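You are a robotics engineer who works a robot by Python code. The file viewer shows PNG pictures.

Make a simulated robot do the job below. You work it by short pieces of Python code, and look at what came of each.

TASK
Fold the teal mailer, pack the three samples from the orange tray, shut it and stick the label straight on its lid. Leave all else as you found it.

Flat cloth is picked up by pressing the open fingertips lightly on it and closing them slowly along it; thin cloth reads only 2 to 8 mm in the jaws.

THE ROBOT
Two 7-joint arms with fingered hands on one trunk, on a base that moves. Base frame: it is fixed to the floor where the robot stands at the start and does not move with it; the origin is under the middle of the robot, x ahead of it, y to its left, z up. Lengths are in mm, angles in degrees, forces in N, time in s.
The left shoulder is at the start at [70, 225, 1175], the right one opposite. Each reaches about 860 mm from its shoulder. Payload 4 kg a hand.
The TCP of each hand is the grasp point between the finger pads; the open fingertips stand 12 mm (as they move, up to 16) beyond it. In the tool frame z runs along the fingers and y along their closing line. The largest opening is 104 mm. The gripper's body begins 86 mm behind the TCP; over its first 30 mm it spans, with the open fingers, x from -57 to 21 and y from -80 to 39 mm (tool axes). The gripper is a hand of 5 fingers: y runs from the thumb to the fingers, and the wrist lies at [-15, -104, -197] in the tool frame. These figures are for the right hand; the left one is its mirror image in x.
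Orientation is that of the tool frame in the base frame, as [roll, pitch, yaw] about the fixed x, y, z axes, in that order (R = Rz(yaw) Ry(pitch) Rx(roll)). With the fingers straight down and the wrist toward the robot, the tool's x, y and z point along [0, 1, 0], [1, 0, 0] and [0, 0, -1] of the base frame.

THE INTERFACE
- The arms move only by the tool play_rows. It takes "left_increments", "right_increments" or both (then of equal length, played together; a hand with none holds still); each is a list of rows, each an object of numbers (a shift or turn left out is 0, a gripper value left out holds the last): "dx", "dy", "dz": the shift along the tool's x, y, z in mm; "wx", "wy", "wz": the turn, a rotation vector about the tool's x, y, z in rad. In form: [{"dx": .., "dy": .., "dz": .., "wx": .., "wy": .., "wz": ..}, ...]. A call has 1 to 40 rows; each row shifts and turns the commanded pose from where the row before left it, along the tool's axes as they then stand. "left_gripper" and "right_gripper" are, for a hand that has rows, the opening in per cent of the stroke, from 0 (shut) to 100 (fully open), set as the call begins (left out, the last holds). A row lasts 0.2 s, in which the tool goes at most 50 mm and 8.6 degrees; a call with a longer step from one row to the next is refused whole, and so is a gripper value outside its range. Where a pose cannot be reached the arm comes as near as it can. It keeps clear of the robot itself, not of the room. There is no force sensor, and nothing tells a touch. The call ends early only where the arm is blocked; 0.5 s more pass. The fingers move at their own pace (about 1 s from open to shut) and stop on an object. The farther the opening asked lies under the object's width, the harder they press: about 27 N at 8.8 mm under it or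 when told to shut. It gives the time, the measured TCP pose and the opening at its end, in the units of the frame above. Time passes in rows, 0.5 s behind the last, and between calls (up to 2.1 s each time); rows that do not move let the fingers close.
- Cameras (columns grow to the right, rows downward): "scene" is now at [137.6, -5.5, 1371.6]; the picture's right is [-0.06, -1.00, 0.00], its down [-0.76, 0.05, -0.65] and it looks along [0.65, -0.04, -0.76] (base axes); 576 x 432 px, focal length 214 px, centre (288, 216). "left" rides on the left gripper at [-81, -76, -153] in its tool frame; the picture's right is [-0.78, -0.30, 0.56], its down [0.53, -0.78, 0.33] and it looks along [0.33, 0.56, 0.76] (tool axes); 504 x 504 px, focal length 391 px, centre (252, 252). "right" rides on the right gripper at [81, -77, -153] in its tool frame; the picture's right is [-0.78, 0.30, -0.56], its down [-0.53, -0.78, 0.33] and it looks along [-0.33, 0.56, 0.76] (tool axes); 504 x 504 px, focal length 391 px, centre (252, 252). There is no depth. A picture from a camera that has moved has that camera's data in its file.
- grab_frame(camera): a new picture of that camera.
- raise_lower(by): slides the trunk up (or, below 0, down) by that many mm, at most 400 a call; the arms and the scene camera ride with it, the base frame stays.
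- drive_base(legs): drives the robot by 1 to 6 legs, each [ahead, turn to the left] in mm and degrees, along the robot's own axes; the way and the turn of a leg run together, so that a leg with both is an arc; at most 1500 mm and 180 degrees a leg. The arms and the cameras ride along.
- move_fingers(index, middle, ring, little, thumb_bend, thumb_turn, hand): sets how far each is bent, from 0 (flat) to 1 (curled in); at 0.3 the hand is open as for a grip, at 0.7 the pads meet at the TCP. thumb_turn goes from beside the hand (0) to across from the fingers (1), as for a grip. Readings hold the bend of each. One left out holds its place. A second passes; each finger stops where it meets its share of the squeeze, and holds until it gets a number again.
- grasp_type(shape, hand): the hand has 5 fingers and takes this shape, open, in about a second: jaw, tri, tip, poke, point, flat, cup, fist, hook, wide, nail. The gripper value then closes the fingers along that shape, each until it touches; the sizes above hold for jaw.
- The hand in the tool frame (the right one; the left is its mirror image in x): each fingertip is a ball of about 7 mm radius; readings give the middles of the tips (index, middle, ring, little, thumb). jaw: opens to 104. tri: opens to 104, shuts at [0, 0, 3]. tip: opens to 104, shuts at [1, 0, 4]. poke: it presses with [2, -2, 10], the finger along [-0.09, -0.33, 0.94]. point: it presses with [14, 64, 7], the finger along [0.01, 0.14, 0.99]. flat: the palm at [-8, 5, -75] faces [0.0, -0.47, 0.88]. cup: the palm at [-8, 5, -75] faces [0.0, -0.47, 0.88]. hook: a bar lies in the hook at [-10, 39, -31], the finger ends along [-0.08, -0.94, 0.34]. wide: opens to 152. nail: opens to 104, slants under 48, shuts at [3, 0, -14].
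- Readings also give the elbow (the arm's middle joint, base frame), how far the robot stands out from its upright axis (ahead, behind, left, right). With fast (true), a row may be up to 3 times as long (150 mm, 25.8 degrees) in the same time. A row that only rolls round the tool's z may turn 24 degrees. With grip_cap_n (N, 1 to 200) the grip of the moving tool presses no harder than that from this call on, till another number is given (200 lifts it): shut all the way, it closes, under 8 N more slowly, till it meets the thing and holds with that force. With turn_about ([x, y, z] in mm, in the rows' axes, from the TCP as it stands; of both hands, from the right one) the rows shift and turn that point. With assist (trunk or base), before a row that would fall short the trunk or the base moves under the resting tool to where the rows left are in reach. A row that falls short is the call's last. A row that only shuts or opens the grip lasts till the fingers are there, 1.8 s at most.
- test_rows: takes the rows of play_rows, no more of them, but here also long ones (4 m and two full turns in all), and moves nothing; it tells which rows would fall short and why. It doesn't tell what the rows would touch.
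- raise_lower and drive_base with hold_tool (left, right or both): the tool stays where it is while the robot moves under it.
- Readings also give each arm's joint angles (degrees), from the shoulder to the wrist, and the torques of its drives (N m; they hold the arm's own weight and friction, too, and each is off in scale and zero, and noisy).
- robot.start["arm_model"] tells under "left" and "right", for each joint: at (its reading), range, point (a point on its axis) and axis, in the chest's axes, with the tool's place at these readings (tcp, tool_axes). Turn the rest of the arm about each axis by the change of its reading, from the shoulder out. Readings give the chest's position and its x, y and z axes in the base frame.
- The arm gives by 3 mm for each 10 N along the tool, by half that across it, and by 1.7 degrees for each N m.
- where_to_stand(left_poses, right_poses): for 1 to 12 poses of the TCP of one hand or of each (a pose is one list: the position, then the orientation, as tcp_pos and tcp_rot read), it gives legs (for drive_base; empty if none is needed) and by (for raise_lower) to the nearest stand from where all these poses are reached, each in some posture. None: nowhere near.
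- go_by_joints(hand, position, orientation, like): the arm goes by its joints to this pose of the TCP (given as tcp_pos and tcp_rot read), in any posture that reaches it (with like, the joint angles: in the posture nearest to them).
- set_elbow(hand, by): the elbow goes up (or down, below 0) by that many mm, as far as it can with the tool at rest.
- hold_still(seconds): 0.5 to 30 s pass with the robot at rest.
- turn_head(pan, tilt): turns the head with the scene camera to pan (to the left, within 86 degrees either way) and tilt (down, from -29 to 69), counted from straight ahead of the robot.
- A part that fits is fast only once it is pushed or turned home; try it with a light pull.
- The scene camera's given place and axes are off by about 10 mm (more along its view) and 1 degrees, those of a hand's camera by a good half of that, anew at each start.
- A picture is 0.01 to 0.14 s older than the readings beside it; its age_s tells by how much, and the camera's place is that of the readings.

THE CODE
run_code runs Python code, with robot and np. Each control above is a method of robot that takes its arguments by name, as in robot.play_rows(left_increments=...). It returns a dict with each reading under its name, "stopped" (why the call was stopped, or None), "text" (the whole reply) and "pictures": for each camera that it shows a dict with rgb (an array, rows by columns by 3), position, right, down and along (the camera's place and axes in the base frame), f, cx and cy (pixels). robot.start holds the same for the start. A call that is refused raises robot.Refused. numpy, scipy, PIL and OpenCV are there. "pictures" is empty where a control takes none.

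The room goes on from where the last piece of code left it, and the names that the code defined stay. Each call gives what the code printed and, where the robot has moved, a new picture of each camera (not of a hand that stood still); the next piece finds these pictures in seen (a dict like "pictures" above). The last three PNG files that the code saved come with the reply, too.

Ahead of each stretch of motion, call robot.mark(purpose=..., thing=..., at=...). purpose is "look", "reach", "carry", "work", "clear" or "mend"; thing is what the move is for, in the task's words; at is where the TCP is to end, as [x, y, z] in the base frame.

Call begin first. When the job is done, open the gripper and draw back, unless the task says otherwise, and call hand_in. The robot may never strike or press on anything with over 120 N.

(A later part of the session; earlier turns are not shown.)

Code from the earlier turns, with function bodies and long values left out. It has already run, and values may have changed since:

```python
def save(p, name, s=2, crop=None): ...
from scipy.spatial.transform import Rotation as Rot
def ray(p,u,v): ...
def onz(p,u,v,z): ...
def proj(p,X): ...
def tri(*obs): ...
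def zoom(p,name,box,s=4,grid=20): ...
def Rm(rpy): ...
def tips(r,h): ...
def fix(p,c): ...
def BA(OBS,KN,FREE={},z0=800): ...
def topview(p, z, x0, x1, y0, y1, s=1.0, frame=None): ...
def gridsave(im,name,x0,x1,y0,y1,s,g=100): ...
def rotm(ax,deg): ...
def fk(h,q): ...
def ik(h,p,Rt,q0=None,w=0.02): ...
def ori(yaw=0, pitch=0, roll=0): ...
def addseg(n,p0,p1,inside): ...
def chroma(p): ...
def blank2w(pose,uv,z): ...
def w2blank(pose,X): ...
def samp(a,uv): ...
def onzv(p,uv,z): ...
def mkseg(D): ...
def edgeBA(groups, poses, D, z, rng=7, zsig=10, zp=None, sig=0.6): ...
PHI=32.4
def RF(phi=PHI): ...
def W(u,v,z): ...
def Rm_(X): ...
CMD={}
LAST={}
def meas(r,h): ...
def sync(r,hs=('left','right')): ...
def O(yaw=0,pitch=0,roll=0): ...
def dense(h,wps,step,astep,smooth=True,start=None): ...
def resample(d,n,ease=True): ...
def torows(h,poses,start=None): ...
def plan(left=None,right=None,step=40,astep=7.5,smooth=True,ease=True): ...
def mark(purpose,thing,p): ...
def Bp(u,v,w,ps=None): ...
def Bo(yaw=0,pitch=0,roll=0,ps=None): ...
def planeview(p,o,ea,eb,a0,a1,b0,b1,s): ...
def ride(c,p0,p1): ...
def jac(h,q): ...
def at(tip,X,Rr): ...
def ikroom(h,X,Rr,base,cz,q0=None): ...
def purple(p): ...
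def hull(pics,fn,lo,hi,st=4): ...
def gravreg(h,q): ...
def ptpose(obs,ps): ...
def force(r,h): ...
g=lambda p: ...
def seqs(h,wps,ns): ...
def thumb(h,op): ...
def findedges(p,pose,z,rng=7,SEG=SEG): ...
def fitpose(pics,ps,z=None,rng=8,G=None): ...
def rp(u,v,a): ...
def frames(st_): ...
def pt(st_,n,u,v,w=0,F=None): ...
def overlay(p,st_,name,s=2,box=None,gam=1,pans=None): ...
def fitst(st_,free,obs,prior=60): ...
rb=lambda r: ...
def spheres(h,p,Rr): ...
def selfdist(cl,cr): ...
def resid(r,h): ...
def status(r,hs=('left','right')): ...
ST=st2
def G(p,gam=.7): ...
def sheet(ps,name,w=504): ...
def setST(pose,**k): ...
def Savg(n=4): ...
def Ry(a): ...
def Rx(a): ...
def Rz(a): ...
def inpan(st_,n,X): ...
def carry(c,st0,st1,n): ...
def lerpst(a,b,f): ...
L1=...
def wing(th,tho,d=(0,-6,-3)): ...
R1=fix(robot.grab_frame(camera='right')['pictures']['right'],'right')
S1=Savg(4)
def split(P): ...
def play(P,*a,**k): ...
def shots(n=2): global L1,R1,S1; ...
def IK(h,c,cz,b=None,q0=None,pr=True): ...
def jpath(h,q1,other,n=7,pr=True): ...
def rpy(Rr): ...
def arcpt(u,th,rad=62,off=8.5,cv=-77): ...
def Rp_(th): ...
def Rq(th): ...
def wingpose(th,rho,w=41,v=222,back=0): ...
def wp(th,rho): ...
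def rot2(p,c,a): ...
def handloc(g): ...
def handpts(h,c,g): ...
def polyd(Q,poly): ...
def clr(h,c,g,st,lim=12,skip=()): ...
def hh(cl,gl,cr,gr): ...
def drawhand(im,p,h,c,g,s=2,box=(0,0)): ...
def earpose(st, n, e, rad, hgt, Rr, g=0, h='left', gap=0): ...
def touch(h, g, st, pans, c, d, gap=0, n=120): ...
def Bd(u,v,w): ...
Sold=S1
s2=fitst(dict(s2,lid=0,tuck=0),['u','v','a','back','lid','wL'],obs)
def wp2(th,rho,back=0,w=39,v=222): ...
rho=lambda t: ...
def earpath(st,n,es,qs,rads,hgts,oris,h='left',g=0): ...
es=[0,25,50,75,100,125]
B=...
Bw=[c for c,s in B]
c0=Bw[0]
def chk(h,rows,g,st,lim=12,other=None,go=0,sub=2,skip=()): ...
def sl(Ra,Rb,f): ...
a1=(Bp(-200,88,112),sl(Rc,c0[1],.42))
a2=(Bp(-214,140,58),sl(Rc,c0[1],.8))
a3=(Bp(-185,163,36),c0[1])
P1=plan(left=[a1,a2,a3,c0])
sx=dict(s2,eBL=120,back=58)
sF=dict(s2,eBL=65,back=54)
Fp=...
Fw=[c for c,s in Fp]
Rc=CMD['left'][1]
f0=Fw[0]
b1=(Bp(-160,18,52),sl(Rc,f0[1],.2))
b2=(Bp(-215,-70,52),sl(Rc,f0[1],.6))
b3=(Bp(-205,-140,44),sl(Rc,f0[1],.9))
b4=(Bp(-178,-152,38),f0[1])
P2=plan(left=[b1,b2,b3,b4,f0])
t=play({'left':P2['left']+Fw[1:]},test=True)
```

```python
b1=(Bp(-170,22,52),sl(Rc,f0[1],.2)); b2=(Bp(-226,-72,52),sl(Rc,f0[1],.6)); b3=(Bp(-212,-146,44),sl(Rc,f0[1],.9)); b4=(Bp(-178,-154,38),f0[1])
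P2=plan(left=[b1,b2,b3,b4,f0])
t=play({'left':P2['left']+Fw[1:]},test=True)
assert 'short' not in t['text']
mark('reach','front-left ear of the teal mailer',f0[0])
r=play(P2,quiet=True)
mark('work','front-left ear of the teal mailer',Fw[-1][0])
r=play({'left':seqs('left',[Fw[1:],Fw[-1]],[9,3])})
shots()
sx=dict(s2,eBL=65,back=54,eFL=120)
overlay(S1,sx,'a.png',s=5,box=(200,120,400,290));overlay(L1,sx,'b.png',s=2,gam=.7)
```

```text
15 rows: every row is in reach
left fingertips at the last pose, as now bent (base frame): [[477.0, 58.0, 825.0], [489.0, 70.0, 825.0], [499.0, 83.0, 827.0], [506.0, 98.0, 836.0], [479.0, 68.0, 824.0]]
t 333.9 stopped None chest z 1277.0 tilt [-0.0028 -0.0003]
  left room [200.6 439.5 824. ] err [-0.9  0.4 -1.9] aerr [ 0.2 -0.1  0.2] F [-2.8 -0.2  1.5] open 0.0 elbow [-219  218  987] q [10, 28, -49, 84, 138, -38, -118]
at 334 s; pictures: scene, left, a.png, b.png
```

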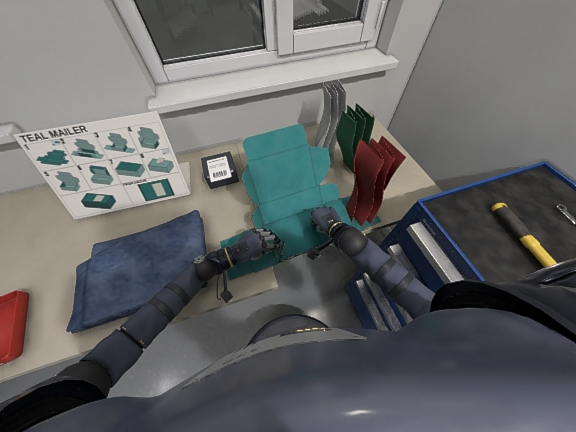

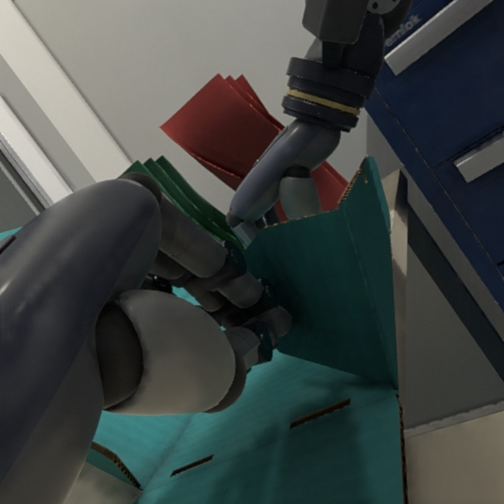

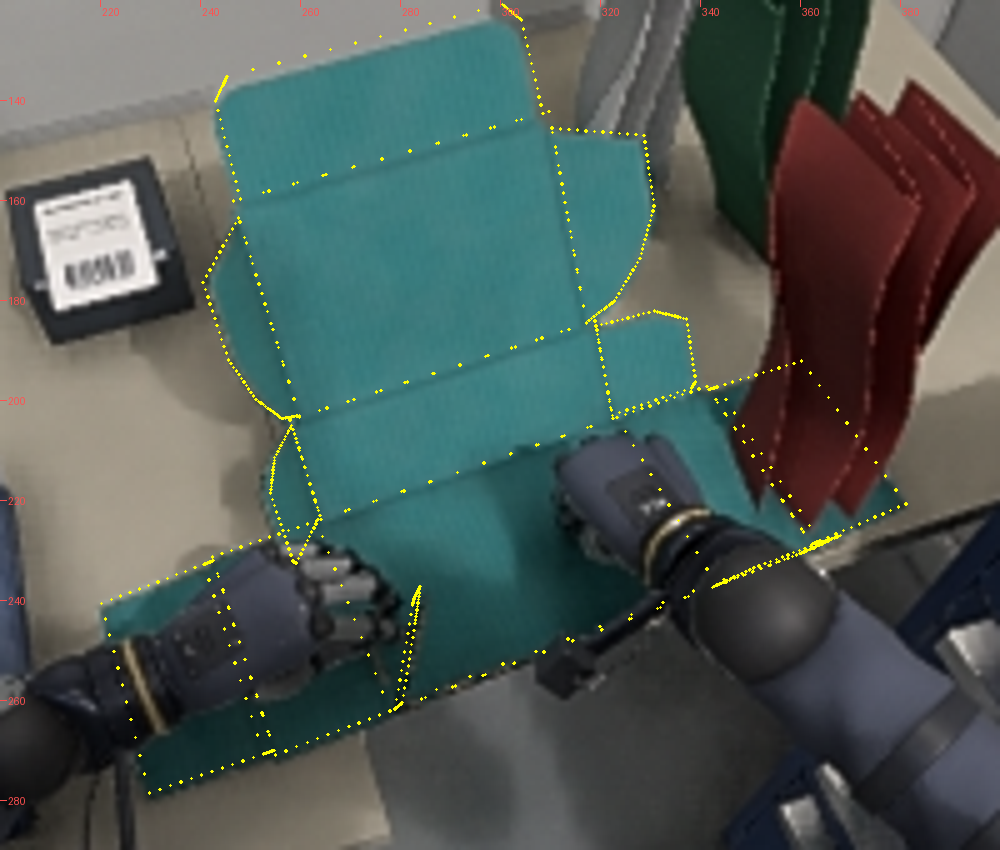

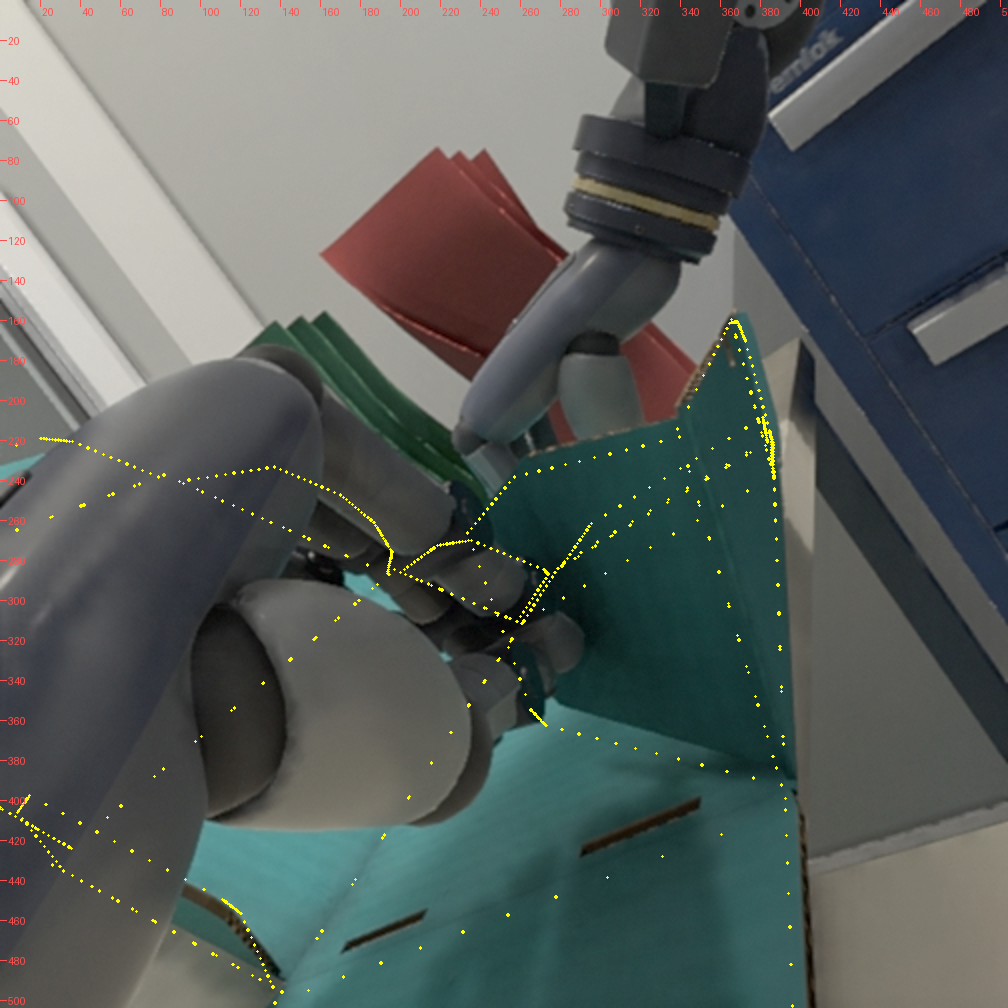

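```python
s2.update(back=53,lid=0,eBL=60,eFL=60); ST.update(s2)
gR=(pt(s2,'front',35,-121,-1.5),Bo(0,18))
upR=(Bp(48,-35,85),Bo(3,16,-1)); preR=(gR[0]-58*gR[1][:,2],gR[1])
TH=np.array([0,-44.7,2.8])
RL=Bo(-90,45)
tL0=at(TH,Bp(-294,-42,7.5),RL)
tLa=(Bp(-175,-42,62),Bo(-87,48)); tLb=at(TH,Bp(-292,-42,35),RL)
PL_=seqs('left',[[tLa,tLb,tL0]],[11]); PR_=[CMD['right']]*2+seqs('right',[[upR,preR,gR]],[9])
chk('left',PL_,lambda i:min(70,max(0,20*(i-1))),s2,other=PR_,go=45)
chk('right',PR_,lambda i:min(45,max(0,20*(i-2))),s2)
play({'left':PL_,'right':PR_},test=True)
```

```text
0 [-116  -42   47] {'eFL': (-11, 'th1')} (76, 'idx1', 'cam') wrist [-24 422 876]
1 [-134  -42   52] {'eFL': (-9, 'th2')} (88, 'idx1', 'cam') wrist [-42 423 883]
2 [-152  -42   56] {'eFL': (-2, 'thT')} (103, 'idx1', 'cam') wrist [-59 424 889]
3 [-170  -42   61] {'eFL': (-5, 'idxT')} (125, 'idx1', 'cam') wrist [-77 425 896]
4 [-189  -42   63] {'eFL': (0, 'idxT')} (150, 'idx2', 'cam') wrist [-95 426 900]
5 [-207  -42   64] {'eFL': (10, 'idxT')} (176, 'idx2', 'cam') wrist [-113  427  904]
6 [-226  -42   66] {} (201, 'idx2', 'cam') wrist [-131  429  908]
7 [-244  -42   67] {} (225, 'idxT', 'idx2') wrist [-149  430  912]
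8 [-261  -42   66] {} (236, 'idx2', 'cam') wrist [-164  431  913]
9 [-264  -42   49] {'table': (10, 'thT')} (229, 'idx2', 'cam') wrist [-167  431  896]
10 [-264  -42   41] {'iL': (7, 'thT'), 'table': (2, 'thT')} (225, 'idx2', 'cam') wrist [-168  431  888]
0 [48 -6 -2] {'base': (-9, 'th2'), 'front': (1, 'flange'), 'table': (-12, 'thT')}  wrist [377 333 941]
1 [48 -6 -2] {'base': (-9, 'th2'), 'front': (1, 'flange'), 'table': (-12, 'thT')}  wrist [377 333 941]
2 [ 48 -10  11] {'base': (-8, 'thT'), 'front': (6, 'flange'), 'table': (-6, 'thT')}  wrist [378 329 953]
3 [ 48 -19  38] {'base': (9, 'thT'), 'table': (11, 'thT')}  wrist [381 320 980]
4 [ 48 -28  65] {}  wrist [ 384  311 1007]
5 [ 47 -42  86] {}  wrist [ 385  296 1027]
6 [ 42 -70  90] {'front': (-2, 'thT')}  wrist [ 380  266 1030]
7 [ 37 -98  95] {'front': (5, 'thT')}  wrist [ 375  235 1032]
8 [  35 -105   81] {}  wrist [ 373  227 1017]
9 [ 35 -96  54] {}  wrist [372 236 990]
10 [ 35 -92  41] {}  wrist [372 240 978]
11 rows: every row is in reach
left fingertips at the last pose, as now bent (base frame): [[384.0, 185.0, 821.0], [398.0, 196.0, 821.0], [409.0, 207.0, 823.0], [417.0, 221.0, 833.0], [388.0, 194.0, 821.0]]
right fingertips at the last pose, as now bent (base frame): [[518.0, -77.0, 820.0], [534.0, -88.0, 820.0], [542.0, -99.0, 822.0], [549.0, -114.0, 835.0], [527.0, -81.0, 824.0]]
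at 334 s; pictures: scene
```

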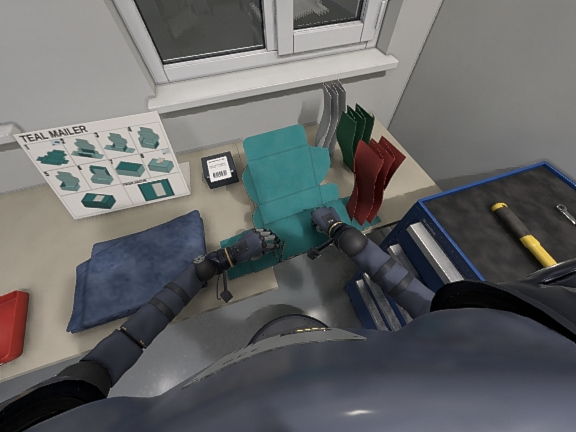

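```python
upR=(Bp(47,-18,70),Bo(3,16,-1)); up2=(Bp(40,-70,112),Bo(1,17)); preR=(gR[0]-62*gR[1][:,2],gR[1])
tLa=(Bp(-185,-42,62),Bo(-87,48))
PL_=seqs('left',[[tLa,tLb,tL0]],[11]); PR_=[CMD['right']]*1+seqs('right',[[upR,up2,preR,gR]],[10])
chk('right',PR_,lambda i:min(45,max(0,20*(i-3))),s2)
t=play({'left':PL_,'right':PR_},test=True)
assert 'short' not in t['text']
mark('reach','front wall and left side panel of the teal mailer',gR[0])
r=play({'left':PL_[:4],'right':PR_[:4]},quiet=True)
r=play({'left':PL_[4:],'right':PR_[4:]},lg=70,rg=45)
shots()
overlay(S1,s2,'a.png',s=5,box=(200,120,400,290));overlay(L1,s2,'b.png',s=2,gam=.7);overlay(R1,s2,'c.png',s=2,gam=.7)
```

```text
0 [48 -6 -2] {'base': (-9, 'th2'), 'front': (1, 'flange'), 'table': (-12, 'thT')}  wrist [377 333 941]
1 [48 -8 11] {'base': (-8, 'thT'), 'front': (6, 'flange'), 'table': (-6, 'thT')}  wrist [378 331 953]
2 [ 48 -12  38] {'base': (12, 'thT')}  wrist [381 326 980]
3 [ 47 -17  65] {}  wrist [ 384  322 1007]
4 [ 45 -35  84] {}  wrist [ 382  303 1025]
5 [ 42 -57 101] {}  wrist [ 380  280 1041]
6 [ 39 -80 109] {}  wrist [ 377  255 1048]
7 [  36 -106  102] {}  wrist [ 374  227 1038]
8 [  35 -104   79] {}  wrist [ 373  228 1016]
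9 [ 35 -96  53] {}  wrist [372 236 989]
10 [ 35 -92  41] {}  wrist [372 240 978]
11 rows: every row is in reach
left fingertips at the last pose, as now bent (base frame): [[384.0, 185.0, 821.0], [398.0, 196.0, 821.0], [409.0, 207.0, 824.0], [417.0, 221.0, 834.0], [388.0, 194.0, 821.0]]
right fingertips at the last pose, as now bent (base frame): [[518.0, -77.0, 820.0], [534.0, -88.0, 820.0], [542.0, -99.0, 822.0], [549.0, -114.0, 835.0], [527.0, -81.0, 824.0]]
t 338.5 stopped None chest z 1276.8 tilt [-0.0002 -0.0006]
  left room [ 47.5 428.8 820.4] err [ 2.2 -0.7 -1.7] aerr [-0.1  0.2 -0.1] F [-0.4 -1.   5.6] open 71.9 elbow [-301  194 1038] q [5, 46, -41, 86, 141, -54, -117]
  right room [348.  397.9 820.9] err [ 0.8 -0.5 -1.5] aerr [-0.1  0.3  0.1] F [ 0.1  0.3 -0. ] open 46.7 elbow [ 491  -46 1005] q [-30, 26, -18, 125, -14, -38, 33]
at 339 s; pictures: scene, right, left, a.png, b.png, c.png
```

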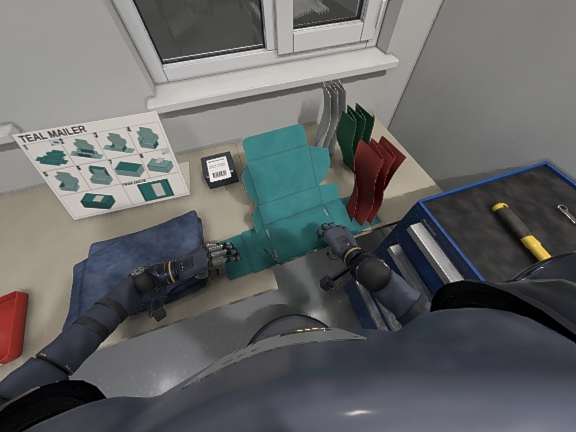

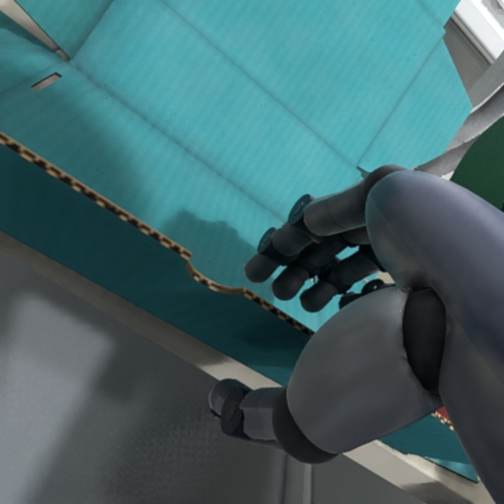

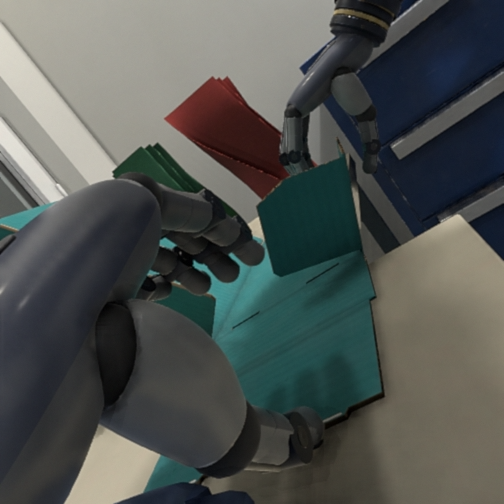

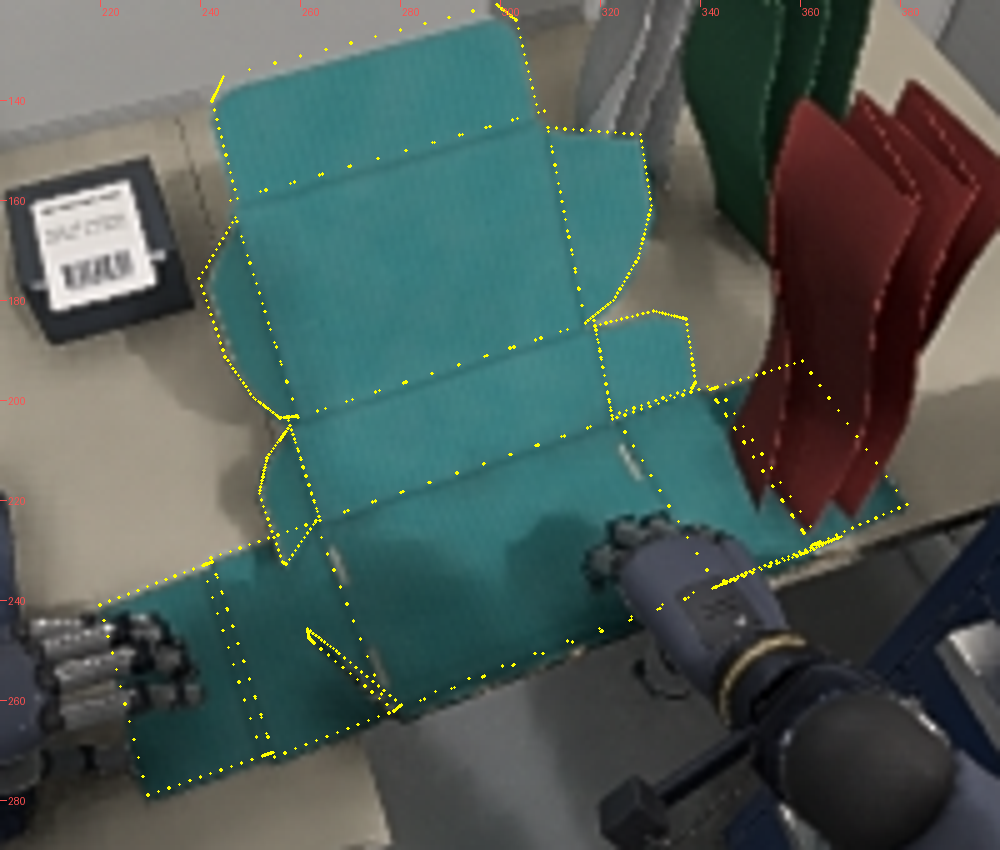

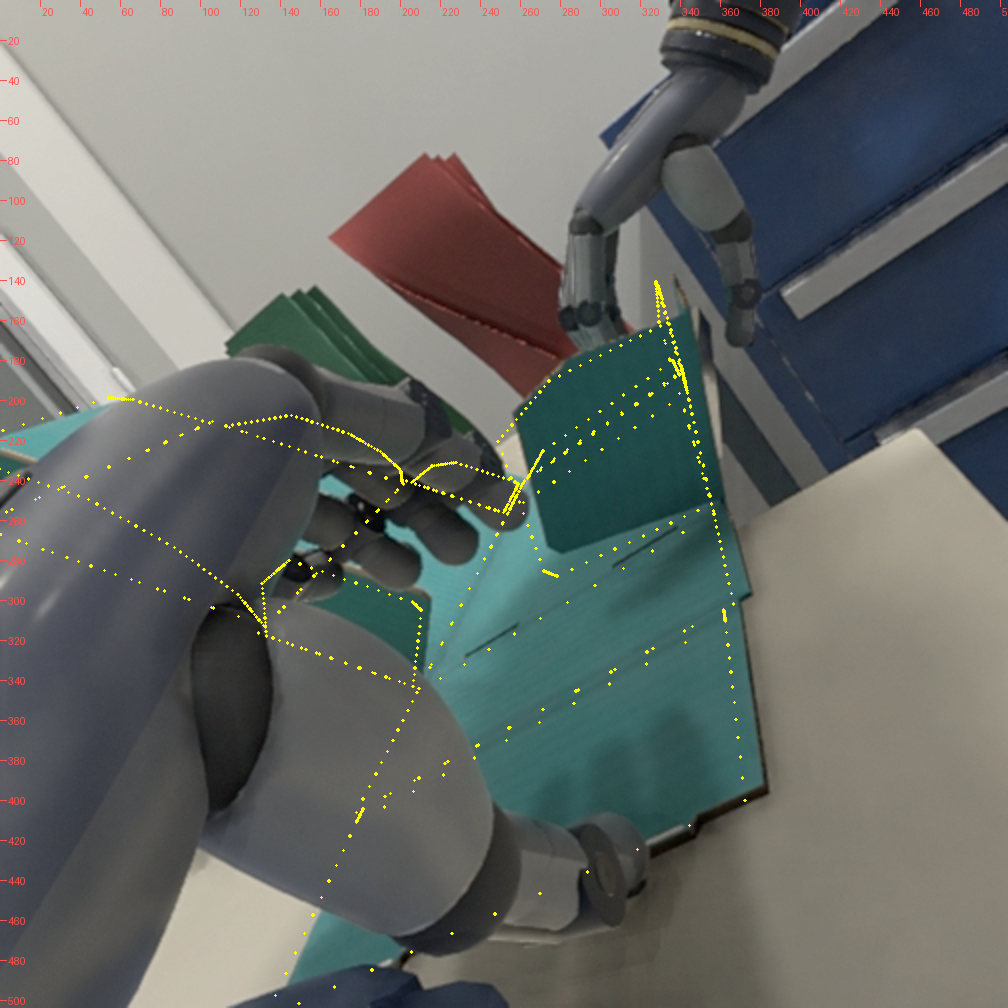

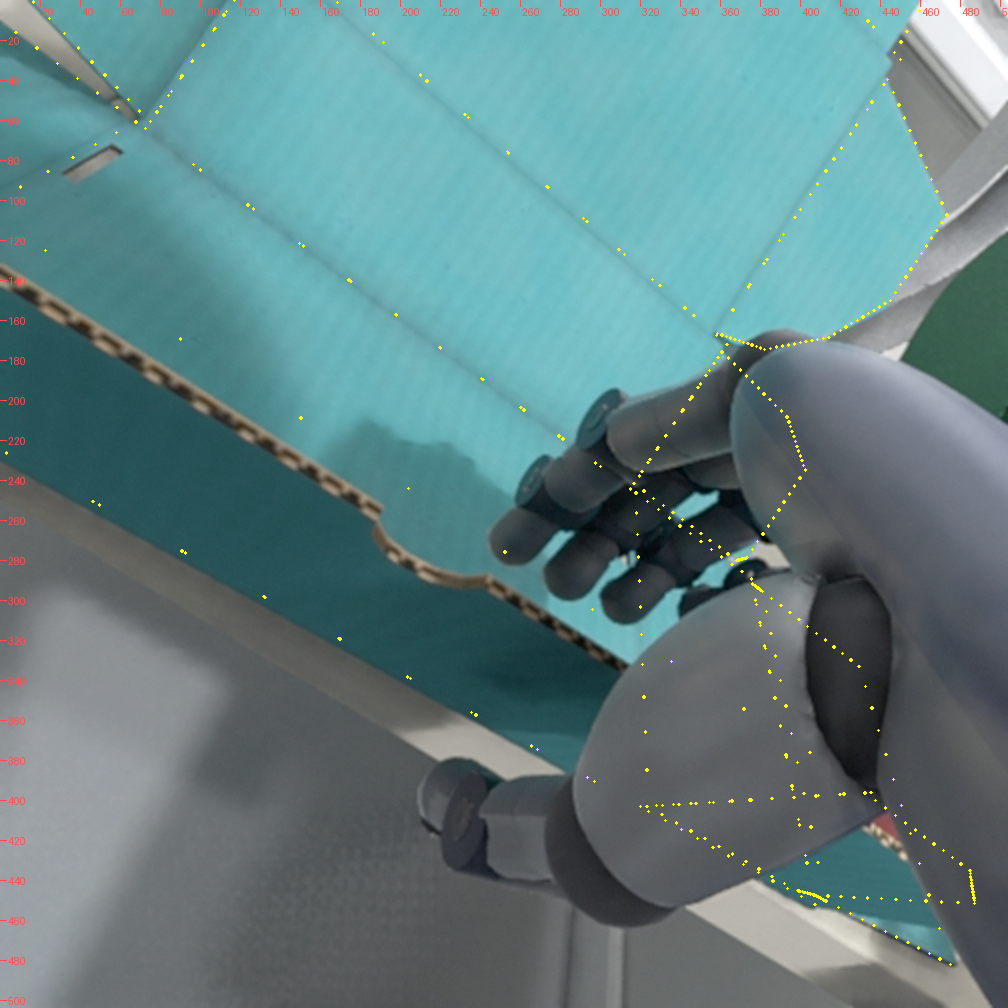

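```python
a=zoom(G(Sold,.7),'a.png',(50,195,260,345),4.5); b=zoom(G(S1,.7),'b.png',(50,195,260,345),4.5)
obs=[(L1,('base',-115.3,-55.5),(338,264)),(L1,('base',-115.3,-24.5),(307,283)),(L1,('base',-115.3,24.5),(259,313)),(L1,('base',-115.3,55.5),(233,328)),(L1,('iL',-280,-70.6),(384,395)),(L1,('oL',-199,-77),(375,296)),
(R1,('base',-115.3,55.5),(59,74)),(R1,('base',-115.3,24.5),(34,88)),(R1,('front',-11,-153),(190,253)),(R1,('front',11,-153),(245,287)),(R1,('lid',110.5,308),(446,31)),(R1,('wR',177,275),(473,108)),(R1,('iR',280,-70.6),(478,481)),
(S1,('iL',-280,-70.6),(229.5,280)),(S1,('iR',280,-70.6),(381,221)),(S1,('lid',110.5,308),(309,146)),(L1,('eFL',-190,-84),(274,273)),(L1,('eFL',-190,-135),(257,206))]
s4=fitst(dict(s2),['u','v','a','back','front','eFL'],obs)
print(tips(LAST['r'],'left'))
X,rr,nm=handpts('left',meas(LAST['r'],'left'),72)
for x,r_,n in zip(X,rr,nm):
    q=Rm_(x)
    if q[0]<-5: print(n,q.round(),'bottom',round(q[2]-r_-779))
```

```text
{'u': 305.6, 'v': 483.8, 'a': 3.9, 'back': 52.0, 'front': 68.5, 'eFL': 64.4} res [ 0.1  2.  -1.   2.5  0.1  1.  -1.3  2.6  0.9  1.1 -0.4  2.4 -3.5  1.9
 -3.9  3.4  3.8  8.5  1.3  7.4  0.7 -0.6 -2.4 -0.1 -2.3  4.9  0.2  0.7
  0.6  0.6 -0.6 -3.  -0.4  3.  -2.   4. ]
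[[402.46787742 159.38575936 848.57799602]
 [416.15940606 168.77789585 847.41618038]
 [428.61414447 180.9178565  851.63765485]
 [435.88016393 195.29845729 862.0330039 ]
 [370.56873784 211.97280302 788.96157435]]
th0 [-33. 424. 870.] bottom 73
th0 [-27. 424. 855.] bottom 59
th0 [-21. 425. 839.] bottom 45
th1 [-15. 425. 823.] bottom 31
th1 [ -9. 425. 816.] bottom 25
palm [ -7. 426. 890.] bottom 93
palm [-38. 424. 881.] bottom 82
palm [ -8. 444. 890.] bottom 93
palm [-39. 442. 881.] bottom 82
palm [-10. 462. 890.] bottom 93
palm [-40. 460. 881.] bottom 82
flange [-77. 436. 874.] bottom 61
flange2 [-121.  434.  880.] bottom 67
wrist [-166.  431.  887.] bottom 56
cam [-110.  338.  875.] bottom 70
camarm [-120.  384.  878.] bottom 89
at 339 s; pictures: a.png, b.png
```

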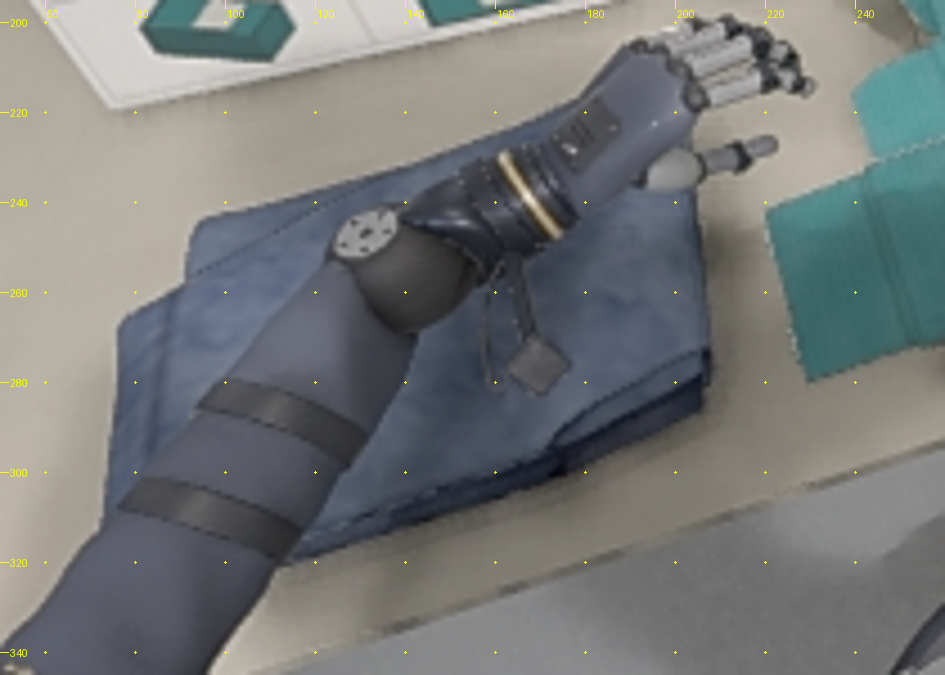

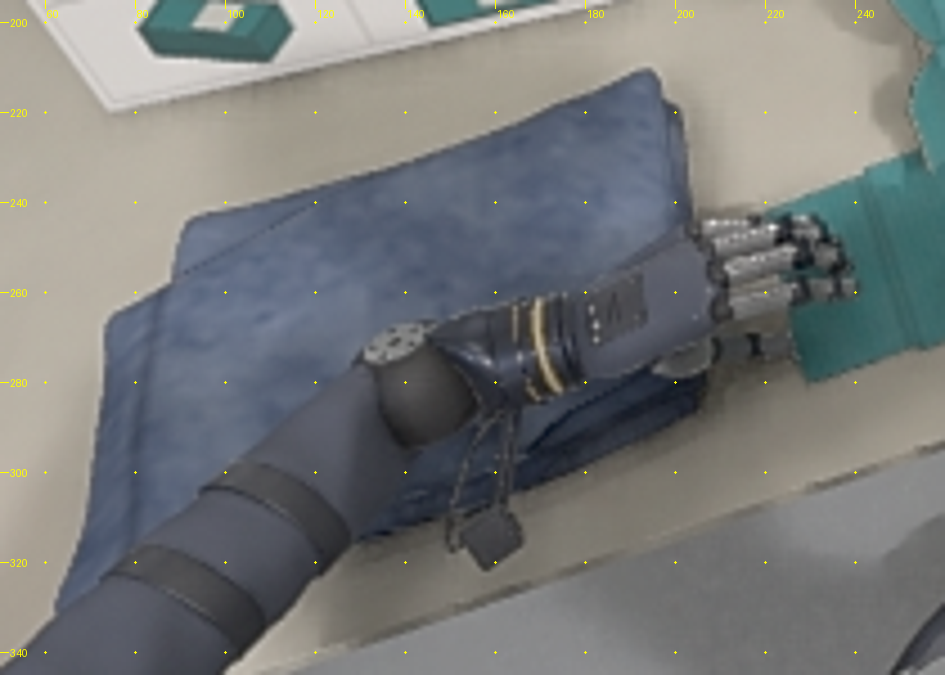

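```python
for px in [(206,286),(201,218)]: print('table pt',Rm_(onz(S1,*px,779)).round())
for z in (810,820,830,840): print(z,[Rm_(onz(S1,*px,z)).round()[:2] for px in [(207,274),(195,211),(203,240)]])
zoom(G(L1,.7),'a.png',(100,400,350,504),4)
```

```text
table pt [-42. 402. 779.]
table pt [-31. 658. 779.]
810 [array([-26., 427.]), array([-40., 673.]), array([-25., 546.])]
820 [array([-23., 423.]), array([-37., 665.]), array([-22., 540.])]
830 [array([-20., 419.]), array([-34., 657.]), array([-19., 534.])]
840 [array([-17., 414.]), array([-31., 649.]), array([-16., 528.])]
at 339 s; pictures: a.png
```

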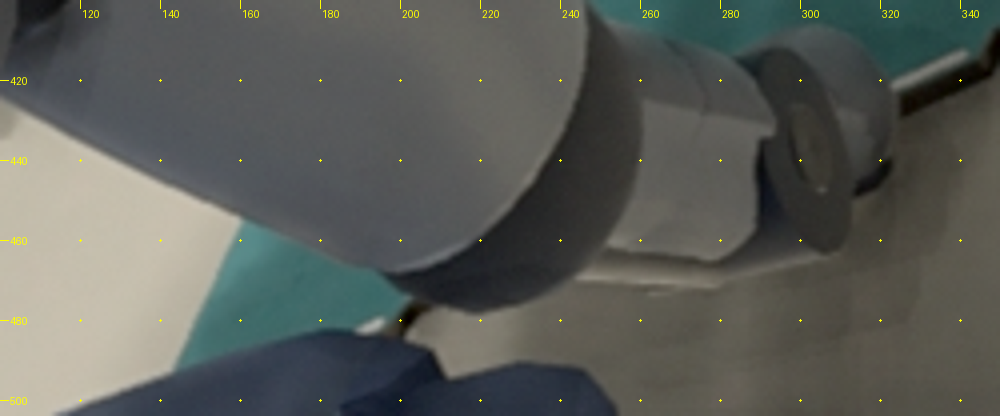

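```python
s2=dict(s4); pose=np.array([*W(s2['u'],s2['v'],0)[:2],s2['a']+PHI]); ST.update(s2)
print('thumb',inpan(s2,'base',tips(LAST['r'],'left')[4]).round(1))
gR=(pt(s2,'front',37,-121,-1.5),Bo(0,20))
mark('reach','front wall of the teal mailer',gR[0])
r=play({'right':seqs('right',[gR,gR],[2,3])},rg=0)
def about(c,p,ax,deg):
    M=Rot.from_rotvec(np.array(ax)/np.linalg.norm(ax)*np.radians(deg)).as_matrix(); return (M@(c[0]-p)+p,M@c[1])
gRt=about(gR,Bp(0,78,-3),Bd(1,0,0),-9)
print(inpan(s2,'base',gRt[0]).round())
tL1=at(TH,Bp(-272,-42,8),RL)
mark('work','left side panel of the teal mailer',tL1[0])
r=play({'right':seqs('right',[gRt,gRt],[3,3]),'left':[CMD['left']]*3+seqs('left',[tL1],[3])})
shots()
overlay(S1,s2,'a.png',s=5,box=(200,120,400,290))
```

```text
thumb [-289.3  -37.8    8. ]
t 340.0 stopped None chest z 1276.7 tilt [-0.0002 -0.0006]
  right room [349.8 392.  820.2] err [ 0.9 -0.  -1.2] aerr [ 0.1  0.  -0.1] F [-0.1  1.3  0.1] open 7.7 elbow [ 484  -59 1011] q [-32, 24, -17, 124, -17, -33, 33]
[ 37. -86.  67.]
t 341.8 stopped None chest z 1278.2 tilt [-0.0006  0.    ]
  right room [348.6 401.9 847. ] err [ 0.3  1.  -0.8] aerr [ 0.  0. -0.] F [-0.2  0.9 -0.2] open 0.1 elbow [ 521  -14 1004] q [-23, 30, -20, 130, -6, -54, 31]
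  left room [ 63.4 427.  823.1] err [-3.3  1.8  0.5] aerr [0.1 0.8 0. ] F [-6.3  0.1  8.1] open 74.2 elbow [-299  197 1035] q [5, 44, -42, 88, 139, -51, -115]
at 342 s; pictures: scene, right, left, a.png
```

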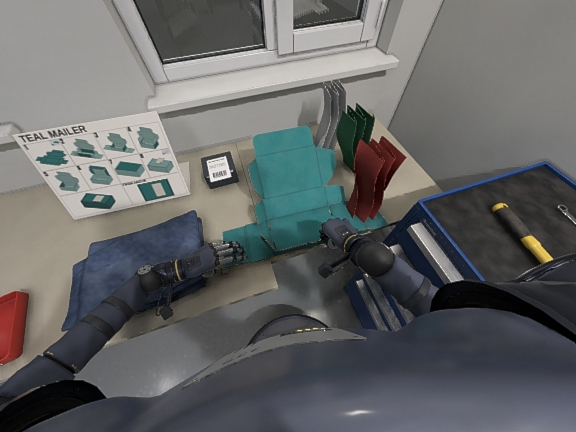

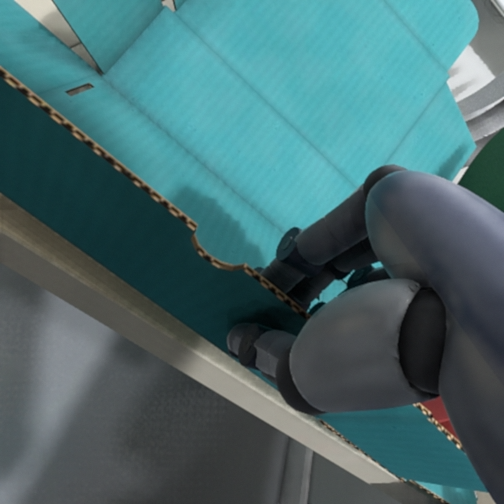

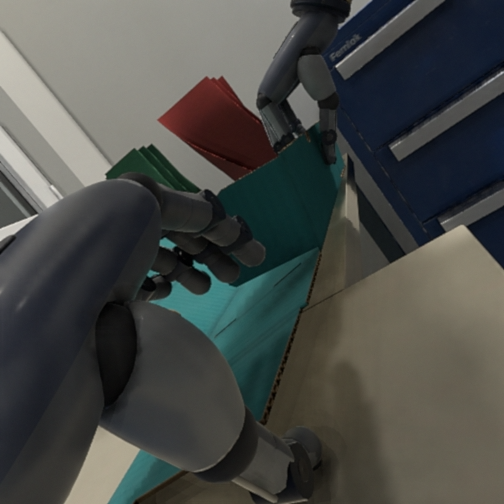

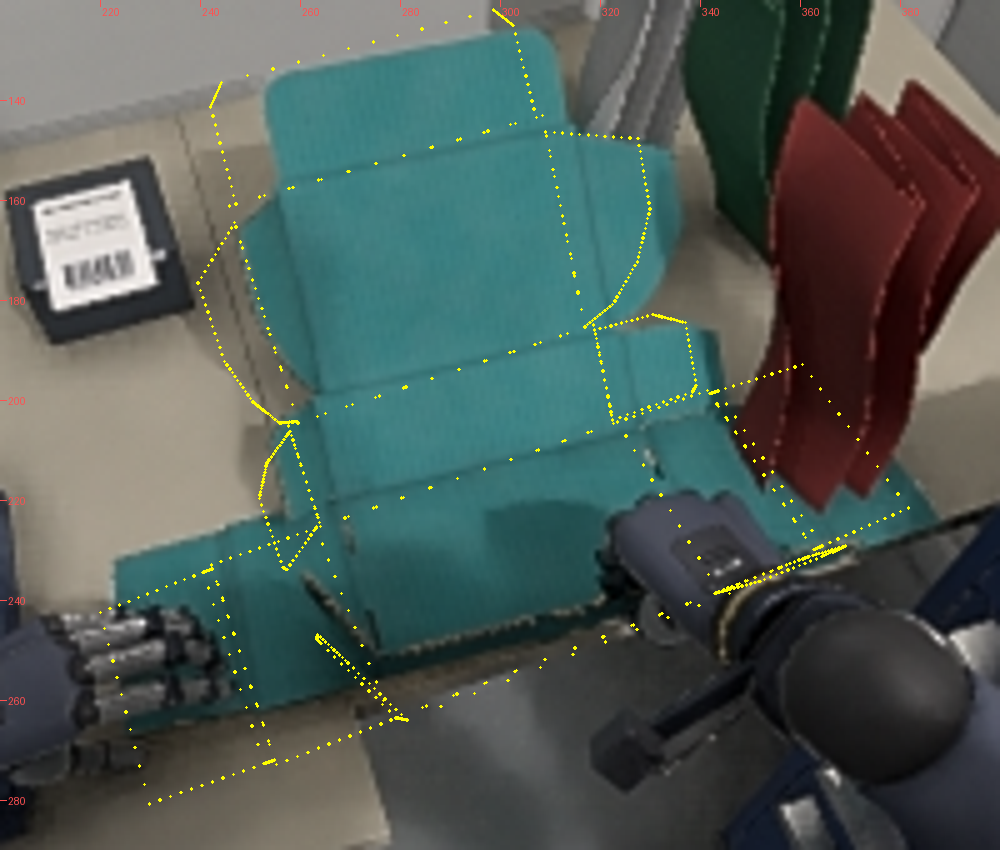

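```python
zoom(G(L1,.6),'a.png',(100,230,380,504),3.5); zoom(G(S1,.6),'b.png',(200,180,400,290),5); zoom(G(R1,.8),'c.png',(0,0,504,504),2)
```

```text
at 342 s; pictures: a.png, b.png, c.png
```

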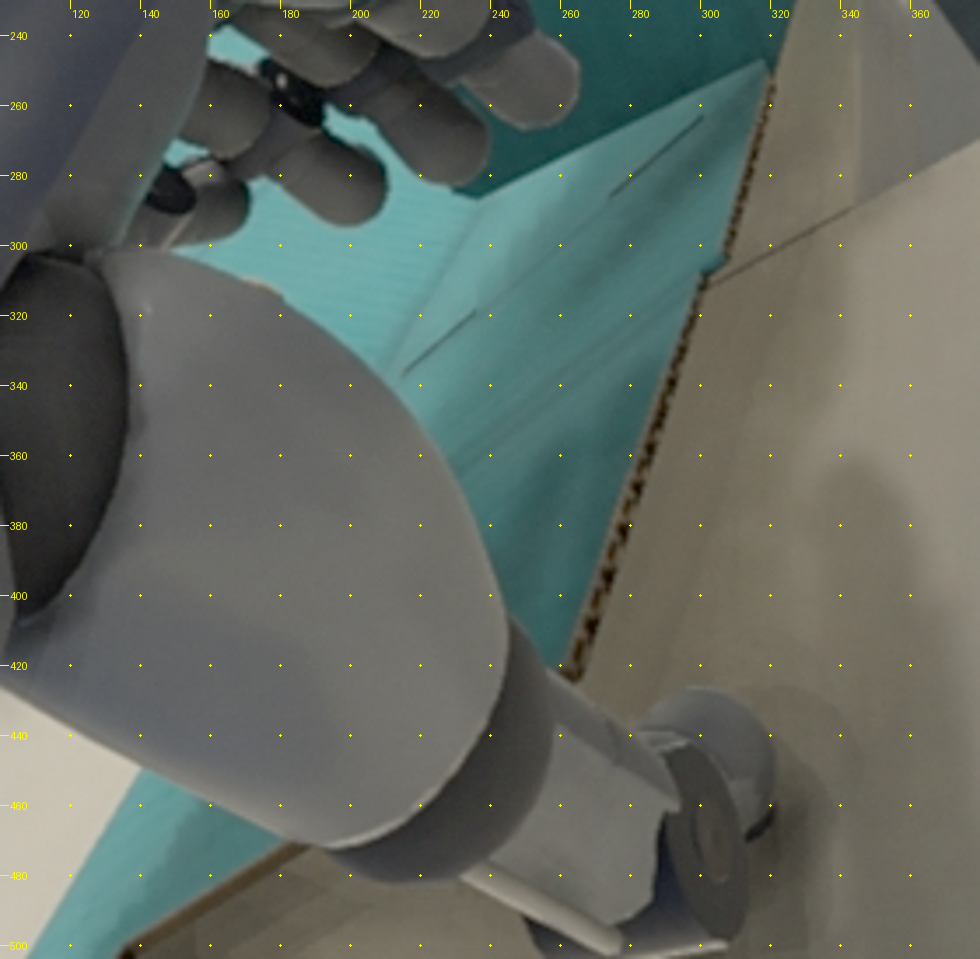

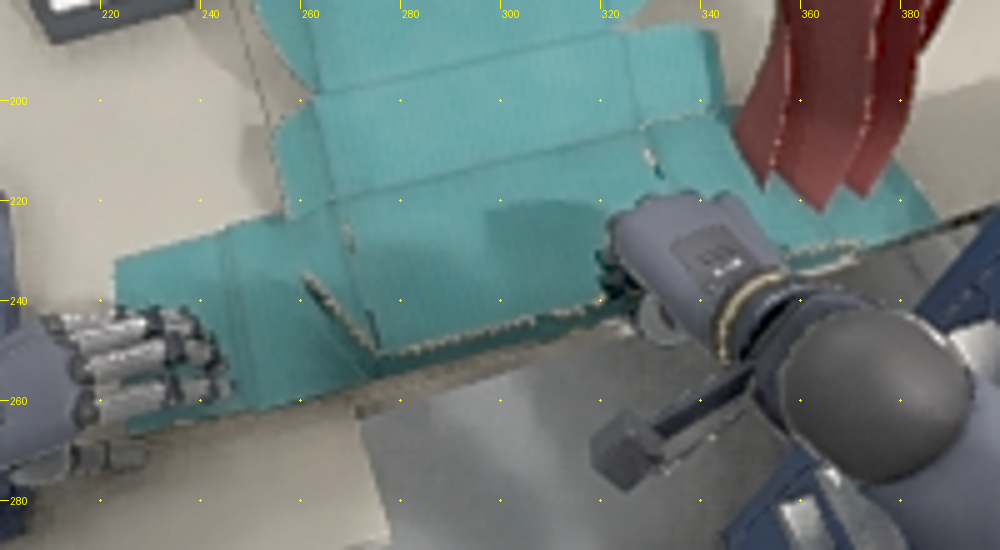

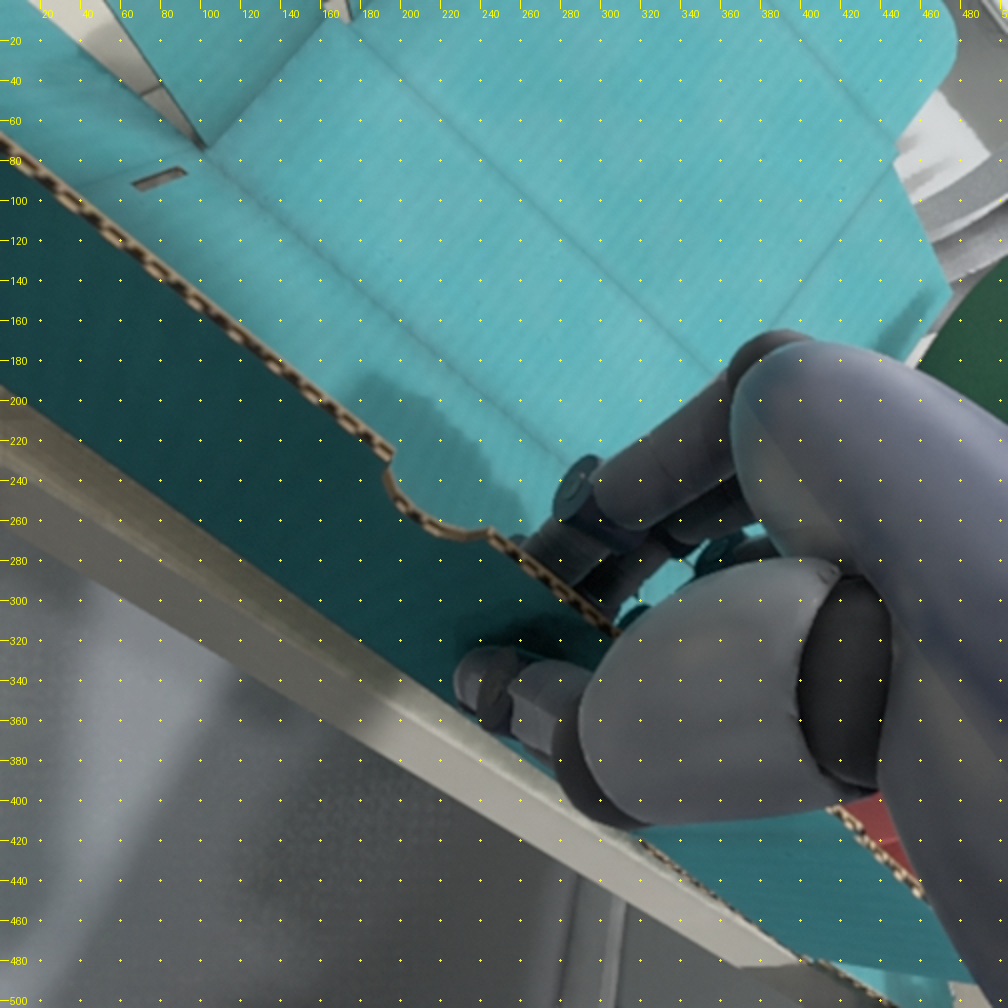

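```python
obs=[(L1,('base',-115.3,-55.5),(300.5,263)),(L1,('base',-115.3,-24.5),(274,286)),(L1,('base',-115.3,24.5),(236,318.5)),(L1,('base',-115.3,55.5),(214.5,337)),(L1,('oL',-199,-77),(306,303)),
(R1,('base',-115.3,55.5),(91,85)),(R1,('base',-115.3,24.5),(68,93)),(R1,('front',-11,-153),(196,226)),(R1,('front',11,-153),(246,266)),(R1,('lid',110.5,308),(448,77)),(R1,('wR',177,275),(476,145)),
(S1,('iL',-280,-70.6),(225.5,266)),(S1,('iL',-280,70.6),(223,231.5)),(S1,('iR',280,-70.6),(388,224)),(S1,('lid',110.5,308),(315,146)),(S1,('lid',-110.5,308),(255,158)),(S1,('front',-117.5,-153),(276,250.5)),(S1,('eFL',-190,-135),(260.5,235))]
s5=fitst(dict(s2,a=-2,pit=-8,z=10),['u','v','a','z','pit','rol','back','front','eFL','oL'],obs)
overlay(S1,s5,'a.png',s=5,box=(200,120,400,290));overlay(L1,s5,'b.png',s=2,gam=.7)
print('thumb in iL',inpan(s5,'iL',tips(LAST['r'],'left')[4]).round(1), 'corner z',pt(s5,'iL',-280,-70)[2],pt(s5,'iL',-280,70)[2],pt(s5,'iR',280,-70)[2],pt(s5,'iR',280,70)[2])
print('R pinch in front',inpan(s5,'front',meas(LAST['r'],'right')[0]).round(1),[inpan(s5,'front',t).round(1) for t in tips(LAST['r'],'right')])
```

```text
{'u': 314.0, 'v': 484.3, 'a': -3.9, 'z': 18.4, 'pit': -9.4, 'rol': -1.5, 'back': 46.5, 'front': 67.0, 'eFL': 63.4, 'oL': 1.6} res [ 0.5  0.3 -0.1  0.1  0.  -0.4  0.1 -0.8 -2.1  1.6 -0.  -0.2 -2.3  0.6
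 -0.1 -0.   1.3  0.3  0.3 -0.8 -0.9  0.5 -0.3  0.5  0.3 -0.1  2.9  0.8
 -0.4 -2.2 -0.2 -1.7 -0.2  1.8 -0.1 -0.1]
thumb in iL [-280.9  -74.2  -20.4] corner z 807.9817189794791 785.116084265652 818.0639429302978 795.1983082164707
R pinch in front [  41. -111.    4.] [array([  34.1, -106.6,    9.4]), array([  50.7, -107.4,   10.1]), array([  67.1, -109.7,   10.4]), array([  82.6, -121.8,    9.9]), array([  40.5, -109.1,   -2. ])]
at 342 s; pictures: a.png, b.png
```

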